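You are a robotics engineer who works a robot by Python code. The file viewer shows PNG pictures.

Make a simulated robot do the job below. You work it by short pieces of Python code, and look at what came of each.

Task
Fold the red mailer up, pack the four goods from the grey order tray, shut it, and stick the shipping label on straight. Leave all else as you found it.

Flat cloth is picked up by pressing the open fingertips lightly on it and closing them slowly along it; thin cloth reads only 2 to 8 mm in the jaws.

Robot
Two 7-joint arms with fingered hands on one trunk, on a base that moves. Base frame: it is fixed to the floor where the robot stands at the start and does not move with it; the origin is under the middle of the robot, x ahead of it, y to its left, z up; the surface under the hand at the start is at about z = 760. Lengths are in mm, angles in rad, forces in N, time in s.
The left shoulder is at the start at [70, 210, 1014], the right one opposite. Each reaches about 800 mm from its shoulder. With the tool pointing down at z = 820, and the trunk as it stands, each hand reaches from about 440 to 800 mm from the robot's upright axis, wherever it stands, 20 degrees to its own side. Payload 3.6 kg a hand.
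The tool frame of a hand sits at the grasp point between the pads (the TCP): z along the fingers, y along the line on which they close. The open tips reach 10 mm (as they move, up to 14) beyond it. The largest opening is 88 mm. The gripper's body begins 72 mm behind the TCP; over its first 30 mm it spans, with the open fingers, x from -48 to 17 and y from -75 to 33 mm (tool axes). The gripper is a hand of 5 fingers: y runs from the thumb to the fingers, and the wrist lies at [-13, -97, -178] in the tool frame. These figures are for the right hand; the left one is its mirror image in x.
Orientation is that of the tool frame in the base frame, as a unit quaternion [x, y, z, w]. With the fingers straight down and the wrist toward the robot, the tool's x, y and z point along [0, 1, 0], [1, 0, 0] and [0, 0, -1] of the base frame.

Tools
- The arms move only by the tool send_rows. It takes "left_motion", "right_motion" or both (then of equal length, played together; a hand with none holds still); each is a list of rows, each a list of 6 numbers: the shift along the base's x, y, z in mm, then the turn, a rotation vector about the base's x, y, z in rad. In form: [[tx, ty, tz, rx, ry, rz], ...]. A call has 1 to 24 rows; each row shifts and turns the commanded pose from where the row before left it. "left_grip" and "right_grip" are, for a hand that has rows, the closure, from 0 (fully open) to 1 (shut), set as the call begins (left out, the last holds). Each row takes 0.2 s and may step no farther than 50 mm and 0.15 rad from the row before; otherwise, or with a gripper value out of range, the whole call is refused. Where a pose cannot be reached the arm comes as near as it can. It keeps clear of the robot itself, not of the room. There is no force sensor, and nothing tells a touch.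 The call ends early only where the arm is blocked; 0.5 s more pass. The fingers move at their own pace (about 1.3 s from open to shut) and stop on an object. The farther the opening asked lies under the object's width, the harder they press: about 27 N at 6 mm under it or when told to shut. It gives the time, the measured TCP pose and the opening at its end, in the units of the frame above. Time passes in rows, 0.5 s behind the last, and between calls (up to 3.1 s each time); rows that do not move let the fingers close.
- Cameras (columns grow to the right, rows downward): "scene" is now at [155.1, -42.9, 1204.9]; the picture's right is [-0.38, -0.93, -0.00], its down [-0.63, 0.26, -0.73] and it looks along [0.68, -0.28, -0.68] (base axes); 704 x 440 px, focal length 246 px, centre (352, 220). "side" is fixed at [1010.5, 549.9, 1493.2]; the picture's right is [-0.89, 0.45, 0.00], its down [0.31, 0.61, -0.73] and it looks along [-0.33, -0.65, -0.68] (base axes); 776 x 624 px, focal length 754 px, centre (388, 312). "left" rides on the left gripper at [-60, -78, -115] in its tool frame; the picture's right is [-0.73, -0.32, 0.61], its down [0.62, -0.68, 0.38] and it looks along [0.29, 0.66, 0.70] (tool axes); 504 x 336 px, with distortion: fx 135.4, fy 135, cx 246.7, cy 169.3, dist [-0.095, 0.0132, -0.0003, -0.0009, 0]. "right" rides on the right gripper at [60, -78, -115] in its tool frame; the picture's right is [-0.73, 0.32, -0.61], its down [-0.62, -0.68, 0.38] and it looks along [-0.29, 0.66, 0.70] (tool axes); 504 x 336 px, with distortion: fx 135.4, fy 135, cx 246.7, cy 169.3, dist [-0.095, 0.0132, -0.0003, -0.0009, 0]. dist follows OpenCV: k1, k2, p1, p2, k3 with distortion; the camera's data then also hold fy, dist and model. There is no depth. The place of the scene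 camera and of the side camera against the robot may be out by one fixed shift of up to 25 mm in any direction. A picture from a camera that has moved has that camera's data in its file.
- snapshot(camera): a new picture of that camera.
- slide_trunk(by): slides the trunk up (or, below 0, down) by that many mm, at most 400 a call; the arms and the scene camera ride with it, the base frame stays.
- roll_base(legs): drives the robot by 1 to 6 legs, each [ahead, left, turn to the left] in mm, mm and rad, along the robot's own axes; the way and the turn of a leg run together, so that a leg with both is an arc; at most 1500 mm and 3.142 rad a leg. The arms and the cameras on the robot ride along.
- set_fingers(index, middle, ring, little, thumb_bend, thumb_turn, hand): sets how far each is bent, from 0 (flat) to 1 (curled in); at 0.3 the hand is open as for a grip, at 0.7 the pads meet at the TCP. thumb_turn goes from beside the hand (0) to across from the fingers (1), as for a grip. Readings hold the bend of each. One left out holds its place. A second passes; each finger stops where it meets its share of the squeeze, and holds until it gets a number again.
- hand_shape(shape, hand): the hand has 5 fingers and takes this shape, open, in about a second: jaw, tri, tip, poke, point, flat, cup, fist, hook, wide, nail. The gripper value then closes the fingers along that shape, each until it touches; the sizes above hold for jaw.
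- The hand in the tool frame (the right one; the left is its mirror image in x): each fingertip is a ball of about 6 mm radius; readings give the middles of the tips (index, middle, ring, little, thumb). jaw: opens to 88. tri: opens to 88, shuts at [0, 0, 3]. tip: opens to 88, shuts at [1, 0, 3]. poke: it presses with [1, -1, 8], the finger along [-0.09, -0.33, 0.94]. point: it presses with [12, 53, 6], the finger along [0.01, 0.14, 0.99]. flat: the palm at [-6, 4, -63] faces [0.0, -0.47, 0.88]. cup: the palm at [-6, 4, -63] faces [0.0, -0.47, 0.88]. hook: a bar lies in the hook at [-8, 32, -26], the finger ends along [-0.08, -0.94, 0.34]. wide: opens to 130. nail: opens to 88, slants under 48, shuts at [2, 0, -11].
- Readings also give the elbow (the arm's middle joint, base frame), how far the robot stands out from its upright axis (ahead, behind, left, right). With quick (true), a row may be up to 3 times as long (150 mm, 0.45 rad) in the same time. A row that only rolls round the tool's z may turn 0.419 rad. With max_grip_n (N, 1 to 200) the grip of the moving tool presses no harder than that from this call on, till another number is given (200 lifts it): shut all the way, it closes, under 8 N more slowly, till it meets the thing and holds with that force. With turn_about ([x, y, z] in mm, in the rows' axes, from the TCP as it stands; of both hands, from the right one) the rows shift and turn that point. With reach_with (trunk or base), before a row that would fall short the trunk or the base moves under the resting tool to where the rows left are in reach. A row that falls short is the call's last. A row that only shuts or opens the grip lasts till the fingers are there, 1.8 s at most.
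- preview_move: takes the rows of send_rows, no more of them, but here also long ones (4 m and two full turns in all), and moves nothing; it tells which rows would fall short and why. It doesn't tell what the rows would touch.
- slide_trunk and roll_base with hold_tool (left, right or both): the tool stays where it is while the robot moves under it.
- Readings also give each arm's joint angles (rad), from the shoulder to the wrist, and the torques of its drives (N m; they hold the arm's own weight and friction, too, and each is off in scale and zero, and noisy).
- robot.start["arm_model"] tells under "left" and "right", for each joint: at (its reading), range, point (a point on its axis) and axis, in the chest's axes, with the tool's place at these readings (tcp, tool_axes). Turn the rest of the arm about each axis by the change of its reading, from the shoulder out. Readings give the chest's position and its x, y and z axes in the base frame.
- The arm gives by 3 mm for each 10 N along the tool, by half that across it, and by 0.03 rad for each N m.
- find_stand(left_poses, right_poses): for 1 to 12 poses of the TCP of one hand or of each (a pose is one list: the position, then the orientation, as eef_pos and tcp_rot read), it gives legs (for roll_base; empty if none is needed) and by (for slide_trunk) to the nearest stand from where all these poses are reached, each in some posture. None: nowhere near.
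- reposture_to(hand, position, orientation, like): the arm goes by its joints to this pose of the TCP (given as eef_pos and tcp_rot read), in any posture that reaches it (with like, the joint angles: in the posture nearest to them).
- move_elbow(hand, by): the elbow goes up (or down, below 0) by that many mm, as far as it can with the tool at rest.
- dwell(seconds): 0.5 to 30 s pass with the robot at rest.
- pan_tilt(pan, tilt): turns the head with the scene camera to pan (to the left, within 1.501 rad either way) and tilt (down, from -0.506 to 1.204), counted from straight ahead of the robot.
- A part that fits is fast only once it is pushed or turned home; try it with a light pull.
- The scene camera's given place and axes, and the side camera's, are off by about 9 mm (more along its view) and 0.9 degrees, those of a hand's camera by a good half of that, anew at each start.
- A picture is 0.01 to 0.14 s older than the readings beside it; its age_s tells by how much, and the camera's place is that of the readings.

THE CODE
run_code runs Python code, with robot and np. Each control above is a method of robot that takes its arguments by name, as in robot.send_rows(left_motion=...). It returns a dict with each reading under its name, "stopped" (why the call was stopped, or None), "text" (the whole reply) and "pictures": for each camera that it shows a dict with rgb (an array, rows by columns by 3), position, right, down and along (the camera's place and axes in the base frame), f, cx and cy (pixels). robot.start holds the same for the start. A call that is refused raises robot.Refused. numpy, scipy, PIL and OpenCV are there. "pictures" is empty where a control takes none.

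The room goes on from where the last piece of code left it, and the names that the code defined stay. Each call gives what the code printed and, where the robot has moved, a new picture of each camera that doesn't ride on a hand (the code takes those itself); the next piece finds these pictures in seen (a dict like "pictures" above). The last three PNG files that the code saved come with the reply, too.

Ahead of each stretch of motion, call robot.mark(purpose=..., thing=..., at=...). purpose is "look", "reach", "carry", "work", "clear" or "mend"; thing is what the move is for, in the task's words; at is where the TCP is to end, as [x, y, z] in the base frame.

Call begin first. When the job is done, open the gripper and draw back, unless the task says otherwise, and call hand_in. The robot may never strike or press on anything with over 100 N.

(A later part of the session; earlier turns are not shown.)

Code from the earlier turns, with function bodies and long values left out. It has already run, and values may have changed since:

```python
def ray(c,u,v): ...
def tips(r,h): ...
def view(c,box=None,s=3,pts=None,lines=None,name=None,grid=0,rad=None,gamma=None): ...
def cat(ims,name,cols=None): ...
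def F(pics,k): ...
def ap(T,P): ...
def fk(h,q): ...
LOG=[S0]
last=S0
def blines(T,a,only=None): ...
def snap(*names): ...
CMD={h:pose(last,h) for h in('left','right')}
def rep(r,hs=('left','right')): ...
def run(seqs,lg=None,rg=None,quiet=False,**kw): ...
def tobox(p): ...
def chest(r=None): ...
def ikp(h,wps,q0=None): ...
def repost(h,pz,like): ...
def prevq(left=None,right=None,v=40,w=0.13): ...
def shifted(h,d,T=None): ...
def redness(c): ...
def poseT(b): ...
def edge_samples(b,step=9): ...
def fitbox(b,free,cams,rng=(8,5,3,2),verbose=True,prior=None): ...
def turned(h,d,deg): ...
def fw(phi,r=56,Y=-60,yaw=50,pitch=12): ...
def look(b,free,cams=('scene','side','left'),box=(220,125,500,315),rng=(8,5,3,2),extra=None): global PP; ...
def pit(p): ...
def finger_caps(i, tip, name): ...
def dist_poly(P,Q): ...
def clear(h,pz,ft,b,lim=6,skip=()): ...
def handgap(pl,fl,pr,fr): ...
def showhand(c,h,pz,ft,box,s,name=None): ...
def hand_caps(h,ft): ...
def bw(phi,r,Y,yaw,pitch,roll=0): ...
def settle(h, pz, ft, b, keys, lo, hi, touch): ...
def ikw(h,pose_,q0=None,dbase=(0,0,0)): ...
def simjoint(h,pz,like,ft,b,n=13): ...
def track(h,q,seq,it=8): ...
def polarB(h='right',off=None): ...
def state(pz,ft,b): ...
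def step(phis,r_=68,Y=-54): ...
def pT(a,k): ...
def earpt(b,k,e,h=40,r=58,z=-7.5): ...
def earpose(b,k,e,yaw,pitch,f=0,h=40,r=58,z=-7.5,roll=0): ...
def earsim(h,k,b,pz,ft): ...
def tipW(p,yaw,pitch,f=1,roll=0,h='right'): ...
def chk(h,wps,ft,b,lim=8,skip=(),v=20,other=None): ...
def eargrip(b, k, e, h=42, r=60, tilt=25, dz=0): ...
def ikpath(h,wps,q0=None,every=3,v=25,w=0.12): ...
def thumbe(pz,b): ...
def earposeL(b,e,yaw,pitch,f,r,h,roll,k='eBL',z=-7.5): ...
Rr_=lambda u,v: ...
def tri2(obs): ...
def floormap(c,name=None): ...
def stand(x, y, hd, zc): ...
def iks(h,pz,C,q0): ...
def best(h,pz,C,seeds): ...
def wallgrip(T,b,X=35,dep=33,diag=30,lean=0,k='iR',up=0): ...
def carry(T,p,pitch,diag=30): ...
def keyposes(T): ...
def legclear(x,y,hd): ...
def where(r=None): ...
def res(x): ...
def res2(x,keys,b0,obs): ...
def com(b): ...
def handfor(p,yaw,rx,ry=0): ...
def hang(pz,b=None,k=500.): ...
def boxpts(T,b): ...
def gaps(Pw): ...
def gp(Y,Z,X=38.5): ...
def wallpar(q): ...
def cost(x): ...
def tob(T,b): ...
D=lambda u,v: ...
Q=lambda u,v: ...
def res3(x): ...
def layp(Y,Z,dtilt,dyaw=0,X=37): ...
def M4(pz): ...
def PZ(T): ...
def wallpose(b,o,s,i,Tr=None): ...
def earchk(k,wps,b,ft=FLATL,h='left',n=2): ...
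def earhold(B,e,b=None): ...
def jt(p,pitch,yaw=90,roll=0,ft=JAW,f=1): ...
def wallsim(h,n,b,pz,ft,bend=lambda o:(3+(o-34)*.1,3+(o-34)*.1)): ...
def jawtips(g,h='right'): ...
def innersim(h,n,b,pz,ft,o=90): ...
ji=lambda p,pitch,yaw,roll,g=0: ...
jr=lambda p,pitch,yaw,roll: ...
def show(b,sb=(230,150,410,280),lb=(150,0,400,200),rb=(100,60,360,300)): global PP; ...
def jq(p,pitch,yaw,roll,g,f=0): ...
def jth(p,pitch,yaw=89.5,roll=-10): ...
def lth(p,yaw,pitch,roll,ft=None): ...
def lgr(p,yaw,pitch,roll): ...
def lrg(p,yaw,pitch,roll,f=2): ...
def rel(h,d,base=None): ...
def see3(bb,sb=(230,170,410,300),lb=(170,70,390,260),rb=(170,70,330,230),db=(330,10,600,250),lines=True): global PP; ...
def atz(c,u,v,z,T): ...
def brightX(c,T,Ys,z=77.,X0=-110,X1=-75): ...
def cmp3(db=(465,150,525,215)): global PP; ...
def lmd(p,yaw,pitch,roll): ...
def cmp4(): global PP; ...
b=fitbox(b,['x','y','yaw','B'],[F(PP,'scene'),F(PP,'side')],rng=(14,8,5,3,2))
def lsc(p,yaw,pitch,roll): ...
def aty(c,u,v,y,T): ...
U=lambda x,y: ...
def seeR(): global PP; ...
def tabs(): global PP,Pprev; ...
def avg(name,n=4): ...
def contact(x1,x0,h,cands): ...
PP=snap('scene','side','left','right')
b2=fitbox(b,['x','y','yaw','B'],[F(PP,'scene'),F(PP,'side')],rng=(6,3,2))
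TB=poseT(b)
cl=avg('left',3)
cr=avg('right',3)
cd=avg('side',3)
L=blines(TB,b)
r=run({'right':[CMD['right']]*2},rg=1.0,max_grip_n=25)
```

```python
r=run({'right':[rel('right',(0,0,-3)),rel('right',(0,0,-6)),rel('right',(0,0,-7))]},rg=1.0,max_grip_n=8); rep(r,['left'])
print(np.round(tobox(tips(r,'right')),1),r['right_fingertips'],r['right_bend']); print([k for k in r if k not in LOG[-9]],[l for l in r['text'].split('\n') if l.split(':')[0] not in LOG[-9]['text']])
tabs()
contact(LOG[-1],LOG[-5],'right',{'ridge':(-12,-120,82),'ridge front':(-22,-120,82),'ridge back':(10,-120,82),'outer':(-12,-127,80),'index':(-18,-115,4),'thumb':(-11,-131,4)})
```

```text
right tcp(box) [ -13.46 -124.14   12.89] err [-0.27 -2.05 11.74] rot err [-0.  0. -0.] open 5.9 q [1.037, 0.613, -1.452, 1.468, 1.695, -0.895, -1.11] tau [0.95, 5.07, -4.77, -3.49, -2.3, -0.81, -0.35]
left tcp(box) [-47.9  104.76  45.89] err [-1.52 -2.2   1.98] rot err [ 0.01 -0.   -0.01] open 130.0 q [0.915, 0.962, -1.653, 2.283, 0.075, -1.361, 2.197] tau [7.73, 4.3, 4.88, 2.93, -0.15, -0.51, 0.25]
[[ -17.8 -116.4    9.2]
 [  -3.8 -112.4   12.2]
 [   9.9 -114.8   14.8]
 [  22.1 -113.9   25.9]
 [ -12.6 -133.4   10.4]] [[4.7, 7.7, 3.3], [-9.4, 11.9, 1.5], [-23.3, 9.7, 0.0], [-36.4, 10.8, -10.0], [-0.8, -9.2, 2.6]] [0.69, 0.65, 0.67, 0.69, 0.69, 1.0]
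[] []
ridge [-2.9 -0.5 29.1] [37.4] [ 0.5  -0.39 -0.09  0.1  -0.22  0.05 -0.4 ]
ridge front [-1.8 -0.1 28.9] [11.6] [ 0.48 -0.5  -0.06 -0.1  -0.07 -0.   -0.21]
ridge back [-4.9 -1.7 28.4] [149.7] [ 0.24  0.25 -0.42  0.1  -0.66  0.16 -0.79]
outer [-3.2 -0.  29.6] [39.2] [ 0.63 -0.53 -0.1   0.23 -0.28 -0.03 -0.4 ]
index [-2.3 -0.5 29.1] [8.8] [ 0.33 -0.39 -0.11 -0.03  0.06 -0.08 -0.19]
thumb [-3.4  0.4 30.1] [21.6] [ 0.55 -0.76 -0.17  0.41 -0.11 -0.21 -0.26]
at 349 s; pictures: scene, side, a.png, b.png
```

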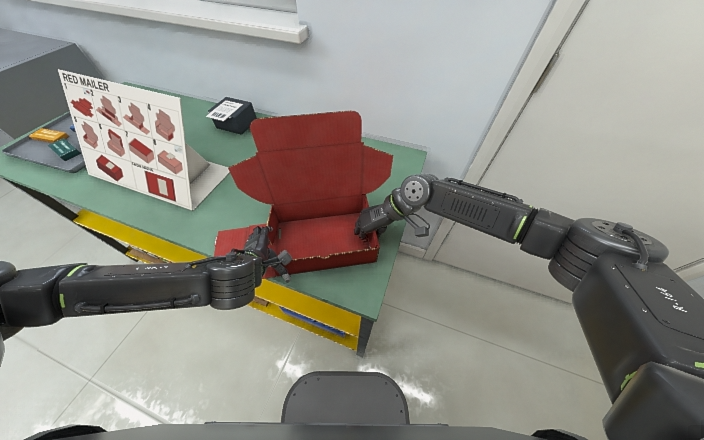

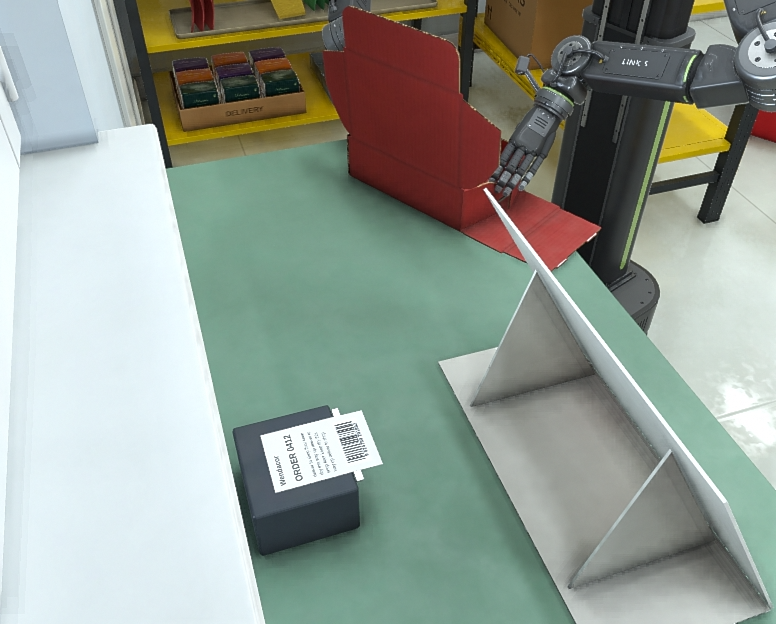

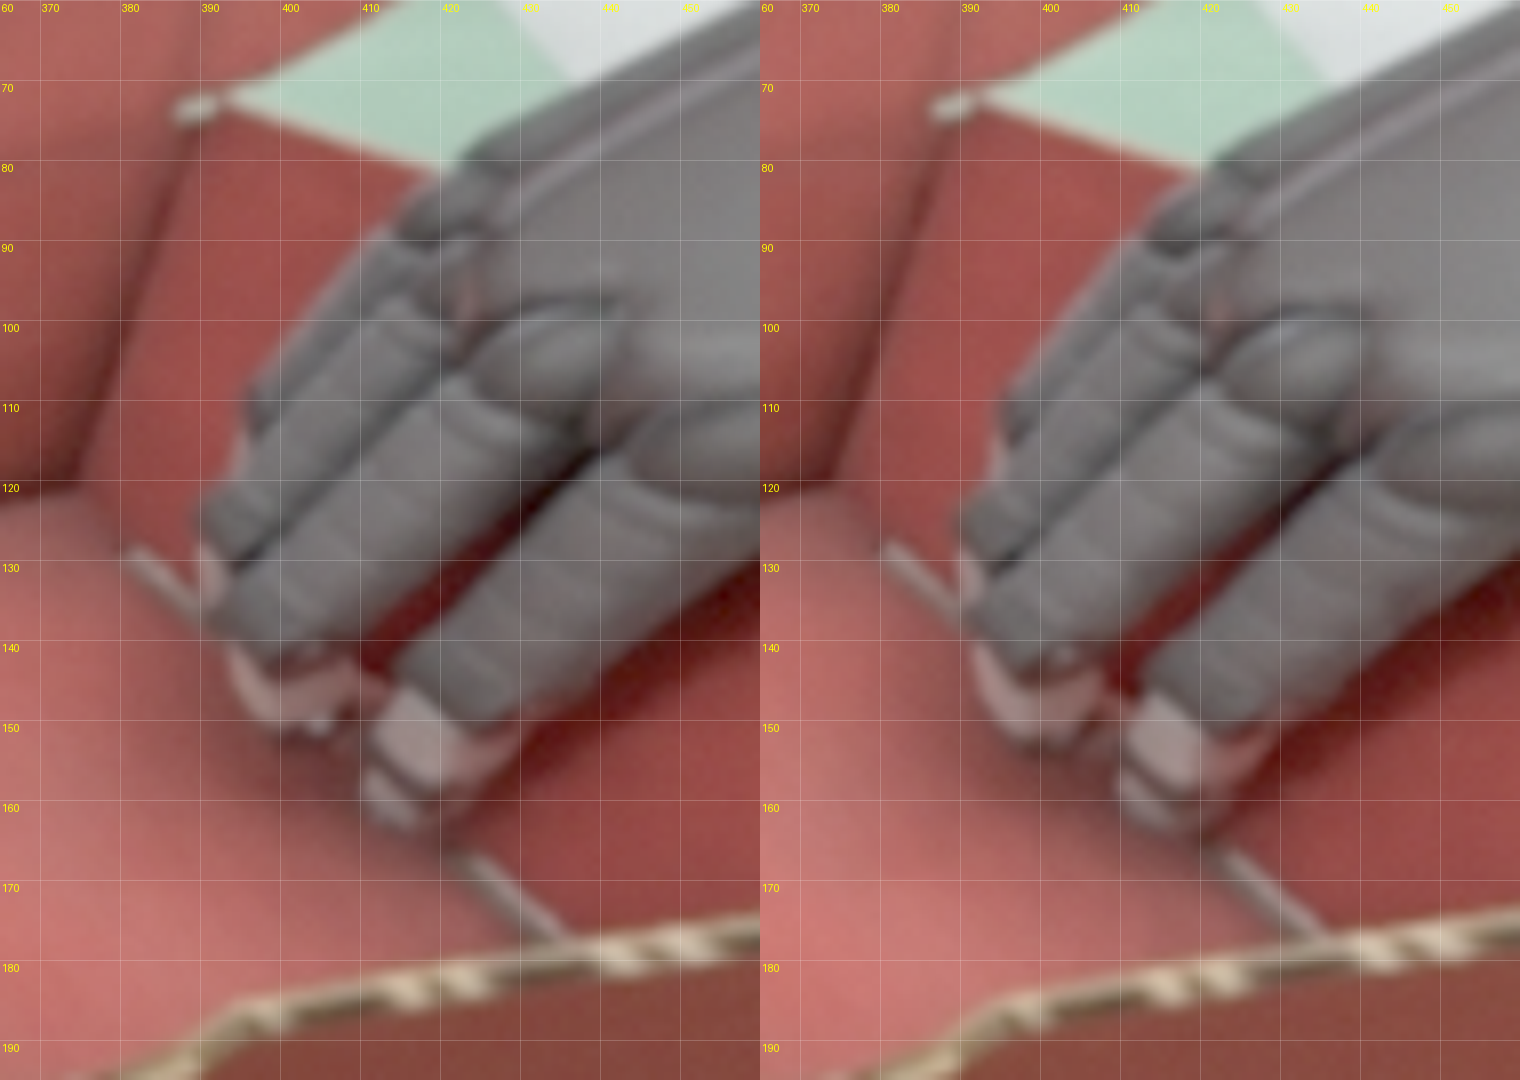

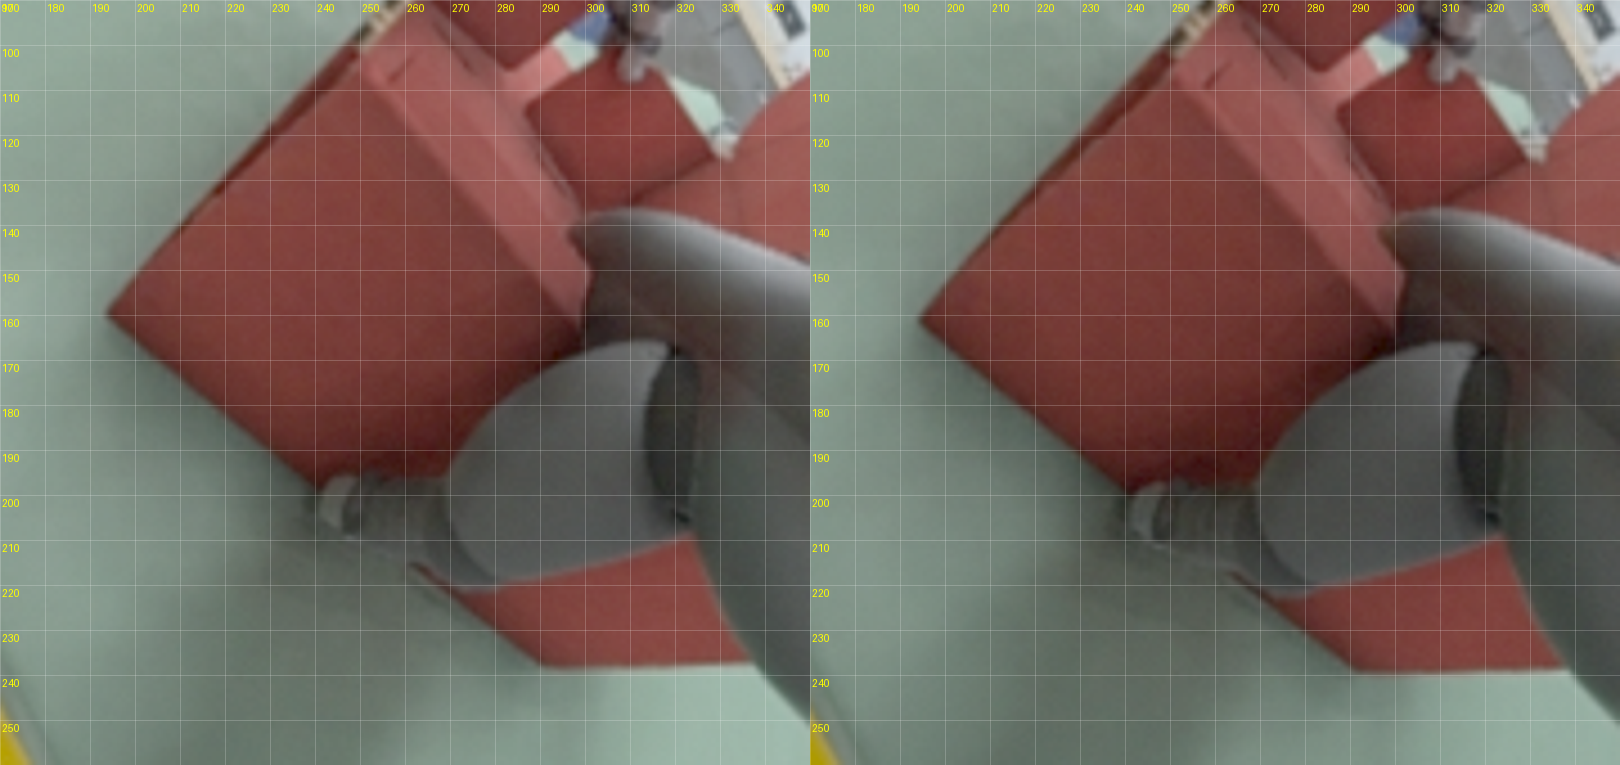

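```python
r=run({'right':[rel('right',(0,0,4)),rel('right',(0,0,8))]},rg=0.70,max_grip_n=25); rep(r,['left'])
print(np.round(tobox(tips(r,'right')),1),r['right_fingertips'],r['right_bend'])
tabs()
```

```text
right tcp(box) [ -13.11 -122.89   13.59] err [ 0.08 -0.79  4.44] rot err [-0. -0. -0.] open 23.6 q [1.059, 0.62, -1.482, 1.48, 1.703, -0.878, -1.098] tau [7.68, 5.58, 1.25, -0.36, -0.69, -0.29, -0.15]
left tcp(box) [-46.57 104.6   45.49] err [-0.2  -2.36  1.58] rot err [ 0.01  0.   -0.01] open 130.0 q [0.915, 0.963, -1.653, 2.29, 0.073, -1.368, 2.199] tau [7.58, 4.53, 4.91, 2.45, -0.31, -0.48, 0.21]
[[ -16.9 -103.2    9.9]
 [  -3.3 -102.2   11.4]
 [  10.2 -104.2   15. ]
 [  22.6 -103.8   26.7]
 [ -12.5 -141.4   10.4]] [[4.4, 19.6, 3.2], [-9.2, 20.9, 2.9], [-23.0, 19.1, 0.5], [-36.4, 19.6, -10.1], [-0.6, -18.5, 3.3]] [0.58, 0.56, 0.59, 0.59, 0.6, 1.0]
at 350 s; pictures: scene, side, a.png, b.png
```

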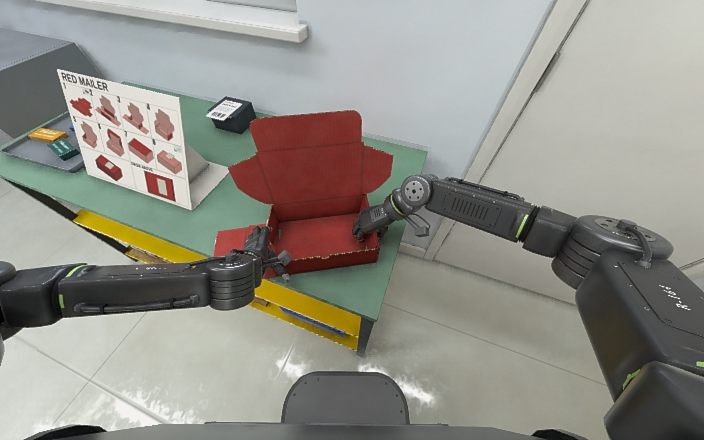

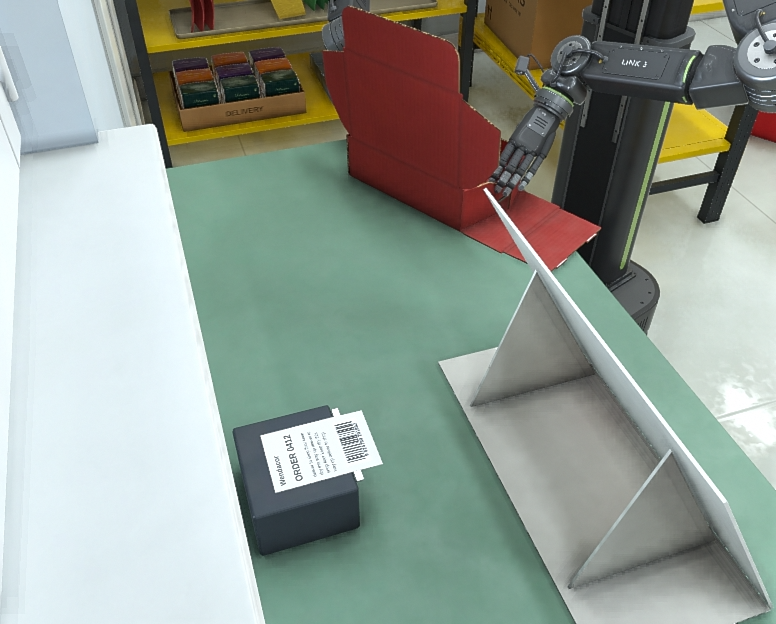

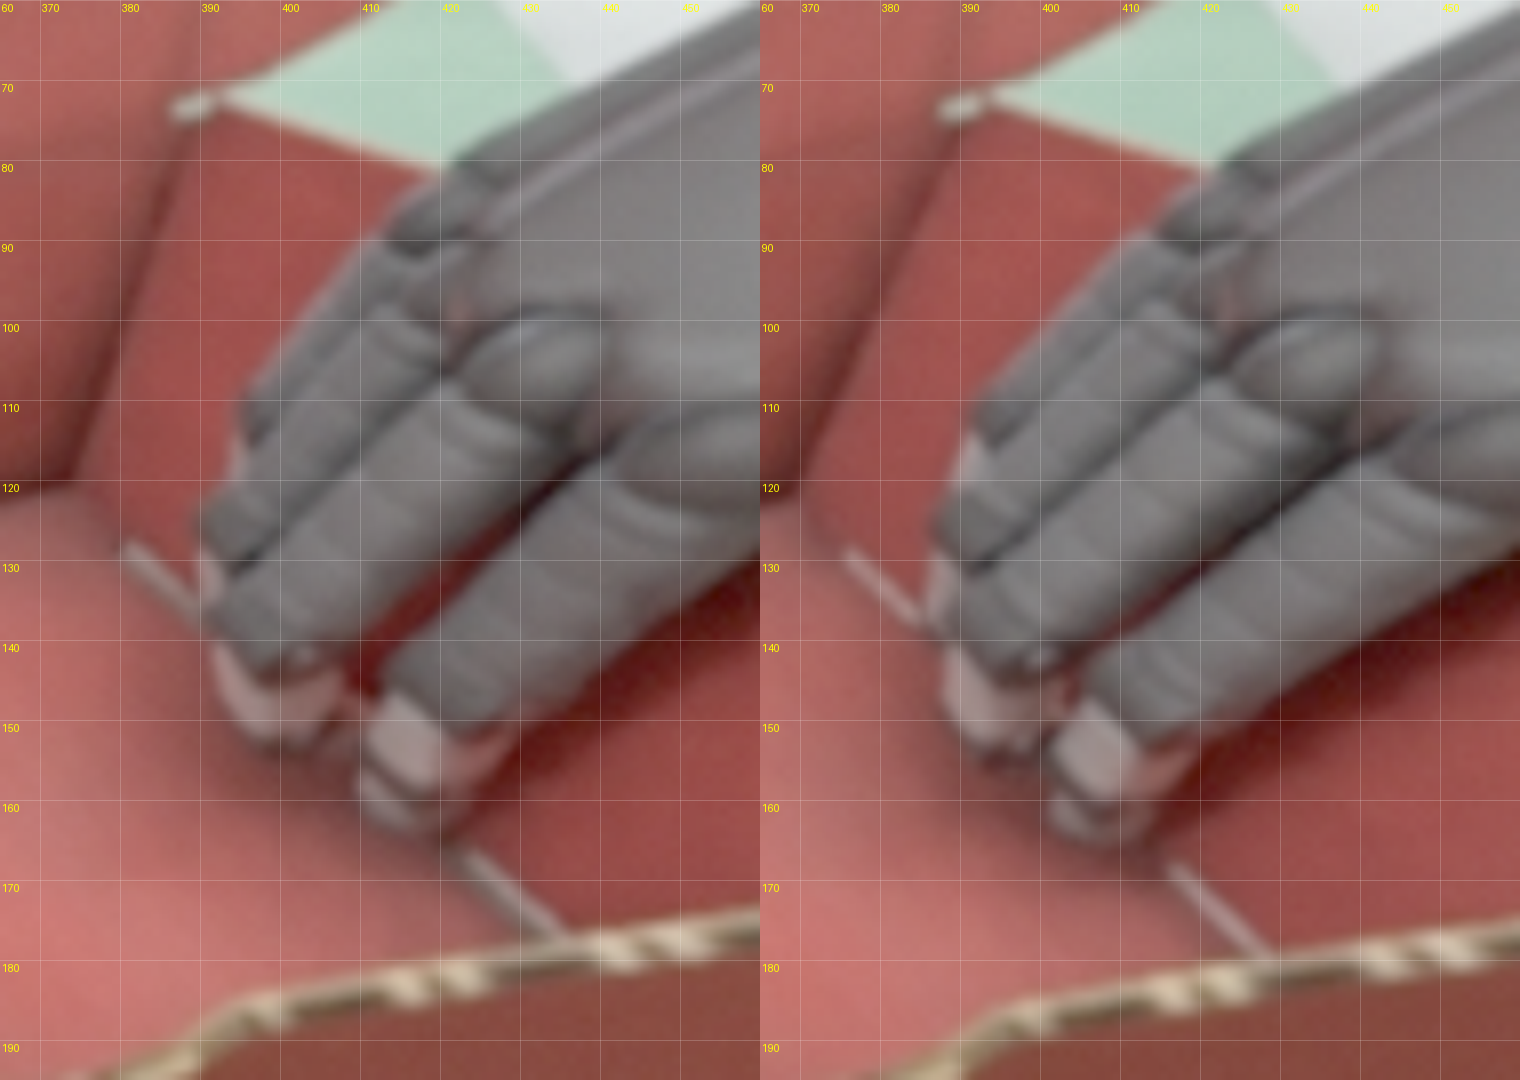

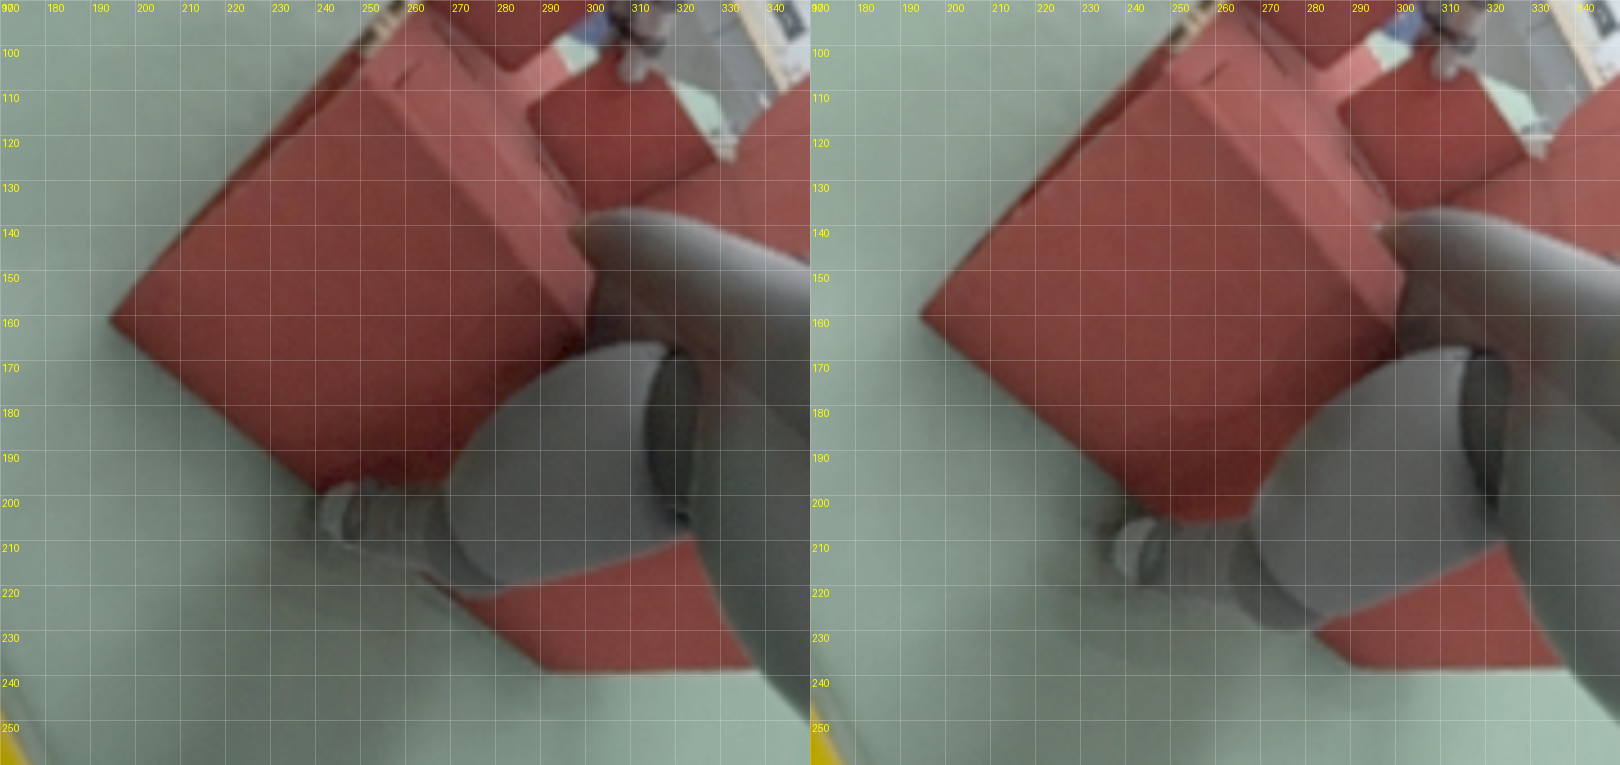

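```python
cr=avg('right',4); cl=avg('left',4); cs_=avg('scene',4)
def stretch(c,box,s,lo=None,hi=None,ch=None,grid=5):
    im=np.asarray(c['rgb'],float)[box[1]:box[3],box[0]:box[2]]
    g=im[...,0] if ch==0 else im.mean(2); lo=np.percentile(g,2) if lo is None else lo; hi=np.percentile(g,92) if hi is None else hi
    full=np.asarray(c['rgb'],float); full=full[...,0] if ch==0 else full.mean(2)
    c2=dict(c); c2['rgb']=np.repeat(np.clip((full-lo)/(hi-lo)*255,0,255)[...,None],3,2).astype(np.uint8); return view(c2,box,s,grid=grid)
cat([view(cr,(235,88,285,138),16,gamma=.7,grid=5),stretch(cr,(235,88,285,138),16,ch=0)],'a.png')
cat([view(cr,(275,130,325,180),16,gamma=.5,grid=5),stretch(cr,(275,130,325,180),16,ch=0)],'b.png')
cat([view(cs_,(355,185,395,265),11,gamma=.6,grid=5),view(cl,(376,60,426,110),16,gamma=.6,grid=5)],'c.png')
```

```text
at 350 s; pictures: a.png, b.png, c.png
```

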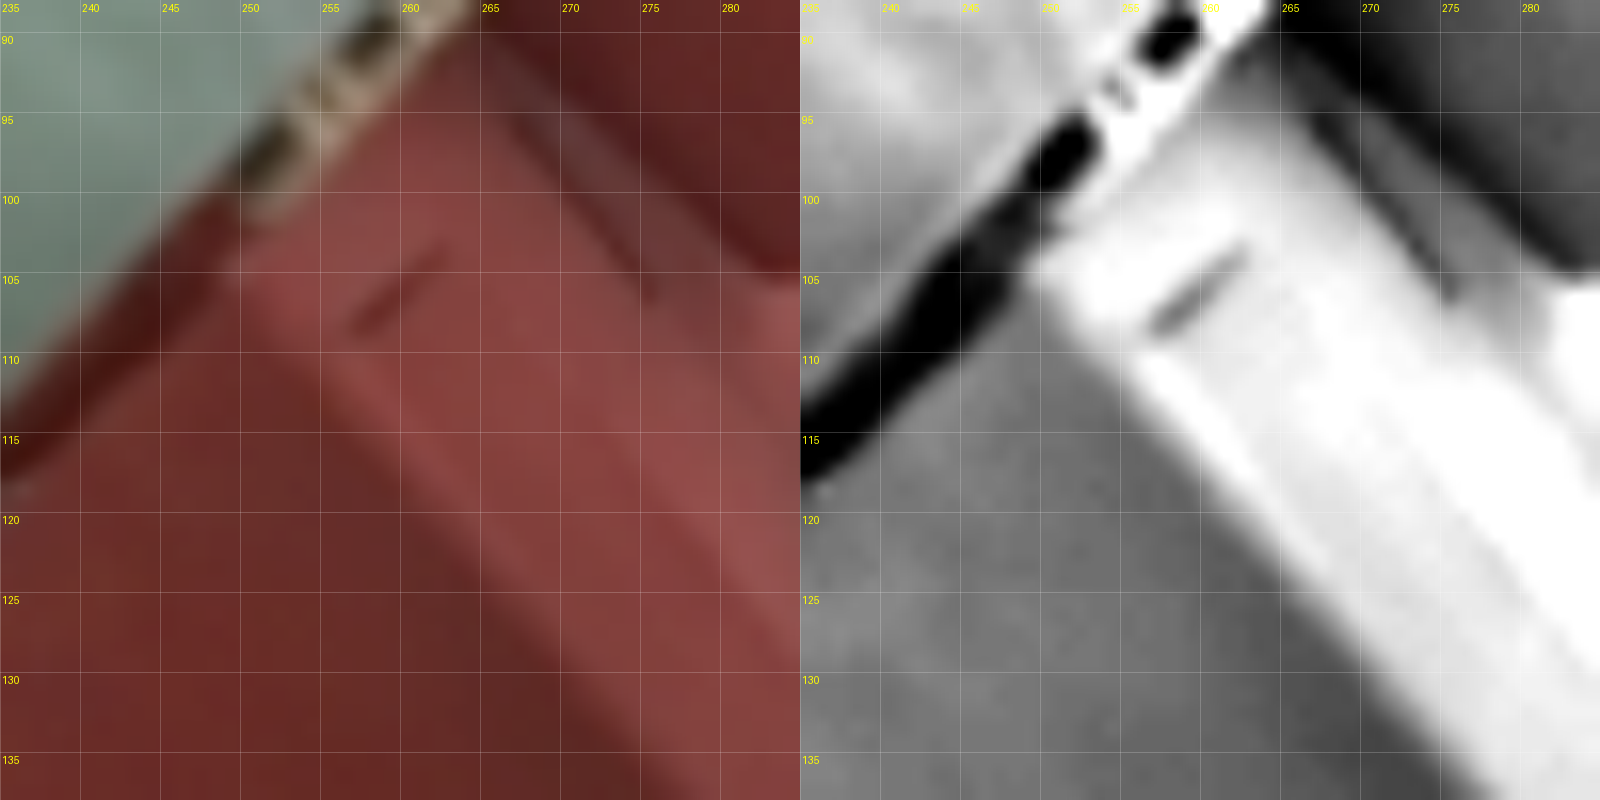

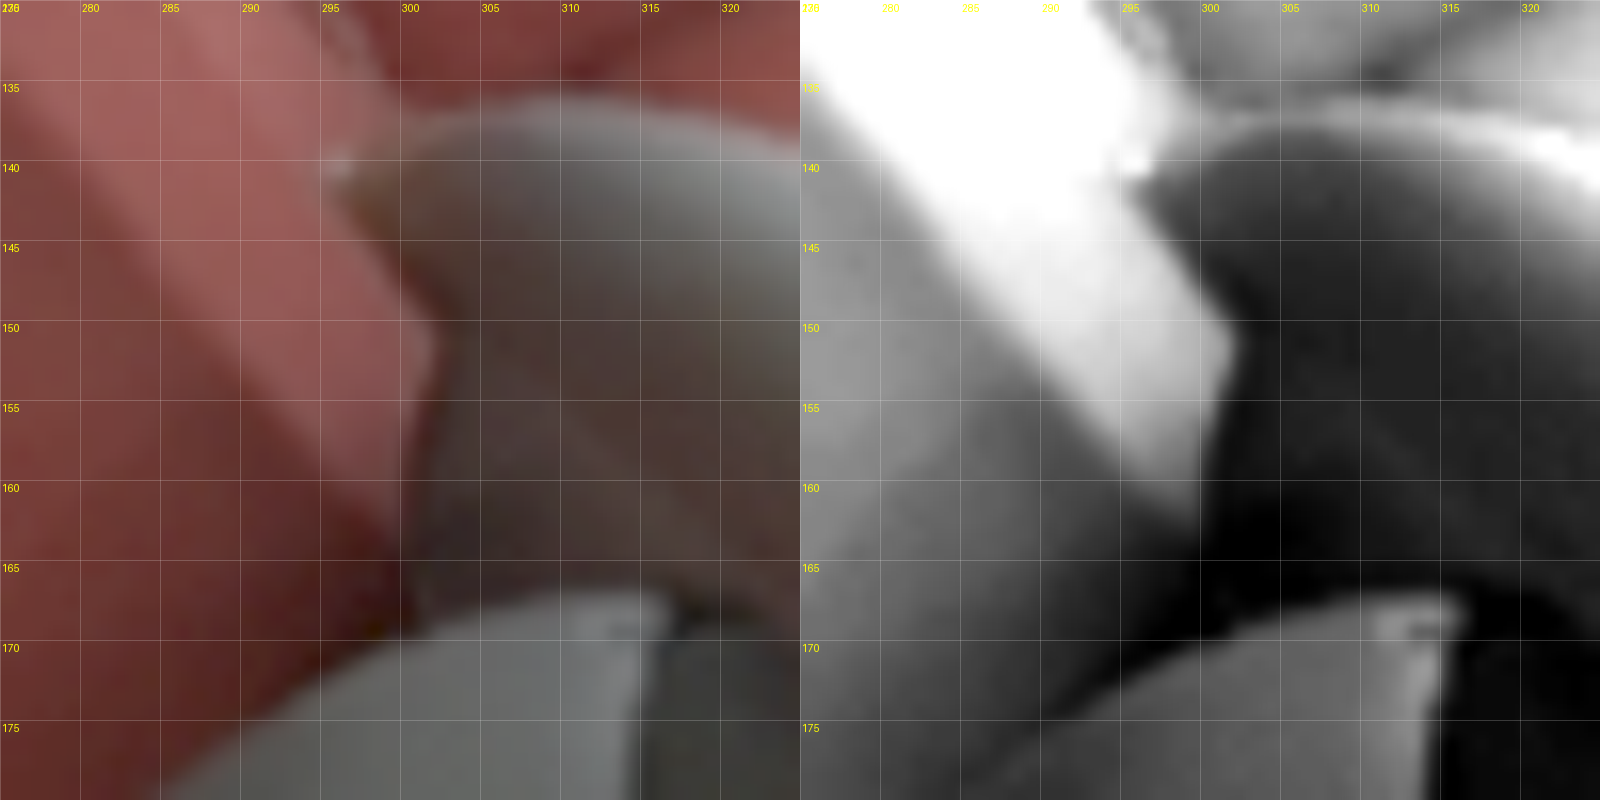

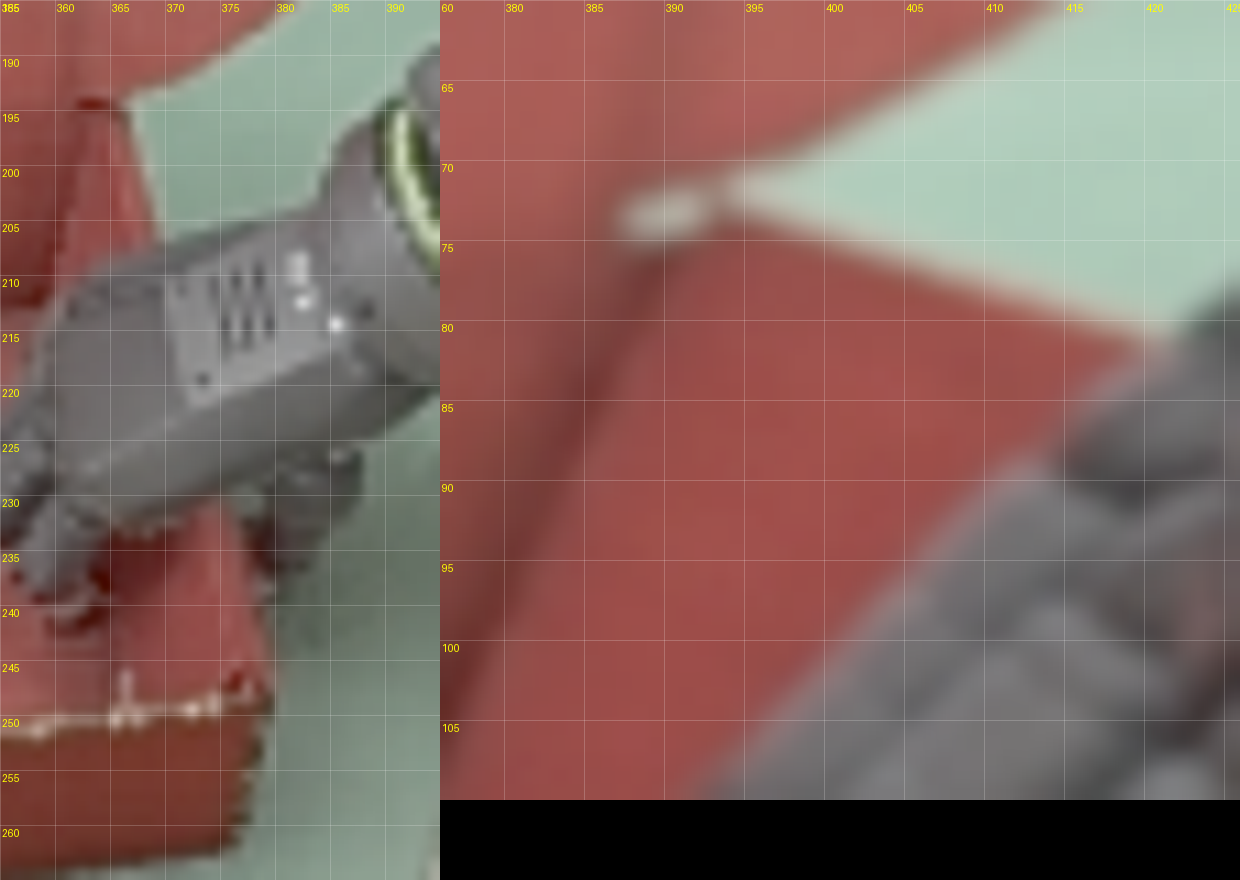

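```python
def atx(c,u,v,x,T):
    Tn=np.linalg.inv(T); p0=ap(Tn,np.asarray(c['position'],float)); d=Tn[:3,:3]@ray(c,u,v); return p0+d*(x-p0[0])/d[0]
from scipy.ndimage import map_coordinates
def edgecol(c,u,v0,v1,ch=1):
    im=np.asarray(c['rgb'],float); vs=np.arange(v0,v1,.1); p=map_coordinates(im[...,ch],[vs-.5,np.full_like(vs,u)-.5],order=1); g=np.abs(np.gradient(p)); w=np.maximum(g-g.max()*.5,0); return (vs*w).sum()/w.sum()
for u in(400,405,410,415):
    v=edgecol(cl,u,u*.3-47.5,u*.3-40); print(u,round(v,2),[np.round(aty(cl,u,v,y,TB),1) for y in(-118,-121,-124)])
v=edgecol(cl,389.5,73.3,78); print('backwall top',v,np.round(atx(cl,389.5,v,84.5,TB),1)); print('notch left',np.round(atx(cl,387.2,74,83,TB),1))
print('ridge end',[np.round(atx(cl,393,73,x,TB),1) for x in(74,76,79)])
for nm,uv in[('outer',(270,129.3)),('outer2',(288,150.5)),('band',(266,120)),('ridge',(297.5,145)),('ridge2',(278,121)),('end out',(257,109)),('end in',(263,103.3)),('foot',(215,179))]:
    print(nm,[np.round(aty(cr,*uv,y,TB),1) for y in(-118,-121,-124,-127)])
print('front wall top right',np.round(aty(cr,250,101,-121,TB),1),np.round(aty(cr,250,101,-124,TB),1),tobox(cr['position']))
```

```text
400 74.58 [array([  68.5, -118. ,   81.9]), array([  71.7, -121. ,   80.4]), array([  74.9, -124. ,   78.9])]
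405 76.4 [array([  60.4, -118. ,   81.8]), array([  63.4, -121. ,   80.3]), array([  66.5, -124. ,   78.8])]
410 77.86 [array([  53. , -118. ,   82.1]), array([  55.9, -121. ,   80.6]), array([  58.9, -124. ,   79.1])]
415 79.48 [array([  46. , -118. ,   82.1]), array([  48.8, -121. ,   80.6]), array([  51.7, -124. ,   79.1])]
backwall top 74.90836501901143 [  84.5 -117.6   77.5]
notch left [  83.  -112.5   80.2]
ridge end [array([  74. , -112.5,   83.7]), array([  76. , -114.2,   82.8]), array([  79. , -116.9,   81.4])]
outer [array([ -58.6, -118. ,   73. ]), array([ -59.5, -121. ,   74.5]), array([ -60.4, -124. ,   76. ]), array([ -61.3, -127. ,   77.6])]
outer2 [array([ -38.4, -118. ,   73.3]), array([ -40.1, -121. ,   74.8]), array([ -41.7, -124. ,   76.3]), array([ -43.4, -127. ,   77.9])]
band [array([ -65.1, -118. ,   75. ]), array([ -65.8, -121. ,   76.4]), array([ -66.4, -124. ,   77.9]), array([ -67.1, -127. ,   79.4])]
ridge [array([ -39. , -118. ,   81.2]), array([ -40.7, -121. ,   82.4]), array([ -42.3, -124. ,   83.7]), array([ -44. , -127. ,   84.9])]
ridge2 [array([ -60.2, -118. ,   80.7]), array([ -61. , -121. ,   81.9]), array([ -61.9, -124. ,   83.2]), array([ -62.7, -127. ,   84.4])]
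end out [array([ -73.9, -118. ,   75.1]), array([ -74.2, -121. ,   76.5]), array([ -74.5, -124. ,   78. ]), array([ -74.9, -127. ,   79.5])]
end in [array([ -74.1, -118. ,   80.3]), array([ -74.5, -121. ,   81.6]), array([ -74.8, -124. ,   82.8]), array([ -75.1, -127. ,   84.1])]
foot [array([ -46.1, -118. ,  -17.9]), array([ -47.5, -121. ,  -12.9]), array([ -48.9, -124. ,   -8. ]), array([ -50.3, -127. ,   -3. ])]
front wall top right [ -80.2 -121.    76.4] [ -80.3 -124.    77.9] [ -82.75 -197.6   113.95]
at 350 s; pictures: none, as the robot has not moved
```

```python
import inspect
PP=snap('scene','side','left','right')
view(F(PP,'scene'),None,2,name='a.png',gamma=.8)
view(F(PP,'side'),None,1.8,name='b.png',gamma=.8)
cat([view(F(PP,'left'),None,2,gamma=.6),view(F(PP,'right'),None,2,gamma=.6)],'c.png',cols=1)
print(b)
for h in ('left','right'): print(h,np.round(tobox(tips(last,h)),1))
print(last['text'])
```

```text
{'x': -42.302248279745754, 'y': -45.32943783056972, 'yaw': 28.536763509178982, 'z': 0, 'rx': 0, 'ry': 0, 'oR': 90, 'iR': 90, 'F': 89.5, 'eFL': 70, 'eFR': 90, 'eBR': 88, 'B': 88.5, 'lid': -2.2358435766817686, 'dR': 13.148448737562651, 'tuck': -3.382432200597013, 'eBL': 80, 'dL': 1.5236755641758764, 'oL': 0.9890603569463944, 'iL': -1, 'sR': 90}
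left [[  19.4  127.3   61. ]
 [  15.5  140.5   56. ]
 [  10.5  152.6   53.8]
 [  -0.7  172.3   64.1]
 [-115.3   85.4   54.7]]
right [[ -16.9 -103.2    9.9]
 [  -3.3 -102.2   11.4]
 [  10.2 -104.2   15. ]
 [  22.6 -103.8   26.7]
 [ -12.5 -141.4   10.4]]
clock: 349.7
left_eef_pos: [338.6, -349.3, 805.7]
left_tcp_rot: [0.423, 0.887, -0.059, 0.179]
left_opening: 130.0
left_shape: wide
left_bend: [0.13, 0.15, 0.12, 0.0, 0.0, 1.0]
left_fingertips: [[-5.1, 70.4, -11.1], [9.5, 70.9, -11.5], [22.4, 70.2, -14.3], [39.4, 66.7, -32.2], [0.0, -70.7, -13.5]]
left_joint angles: [0.915, 0.963, -1.653, 2.29, 0.073, -1.368, 2.199]
left_joint torques: [7.58, 4.53, 4.91, 2.45, -0.31, -0.48, 0.21]
left_elbow: [86.6, -98.7, 1037.7]
right_eef_pos: [447.7, -551.7, 773.8]
right_tcp_rot: [-0.165, 0.985, 0.005, 0.043]
right_opening: 23.6
right_shape: jaw
right_bend: [0.58, 0.56, 0.59, 0.59, 0.6, 1.0]
right_fingertips: [[4.4, 19.6, 3.2], [-9.2, 20.9, 2.9], [-23.0, 19.1, 0.5], [-36.4, 19.6, -10.1], [-0.6, -18.5, 3.3]]
right_joint angles: [1.059, 0.62, -1.482, 1.48, 1.703, -0.878, -1.098]
right_joint torques: [7.68, 5.58, 1.25, -0.36, -0.69, -0.29, -0.15]
right_elbow: [321.3, -880.3, 1032.0]
right joints allow a turn about the tool's z of: [1.745, -2.094]
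trunk travel left (down, up): [-699.0, 241.0]
robot x, y, heading: [-47.8, -580.0, 0.193]
stands out: [556.0, 267.0, 510.0, 433.0]
chest position: [-45.3, -579.6, 1162.1]
chest axes: [[0.9816, 0.1911, -0.0011], [-0.1911, 0.9816, -0.0005], [0.0009, 0.0007, 1.0]]
head pan, tilt: [-0.002, 0.949]
at 350 s; pictures: a.png, b.png, c.png
```

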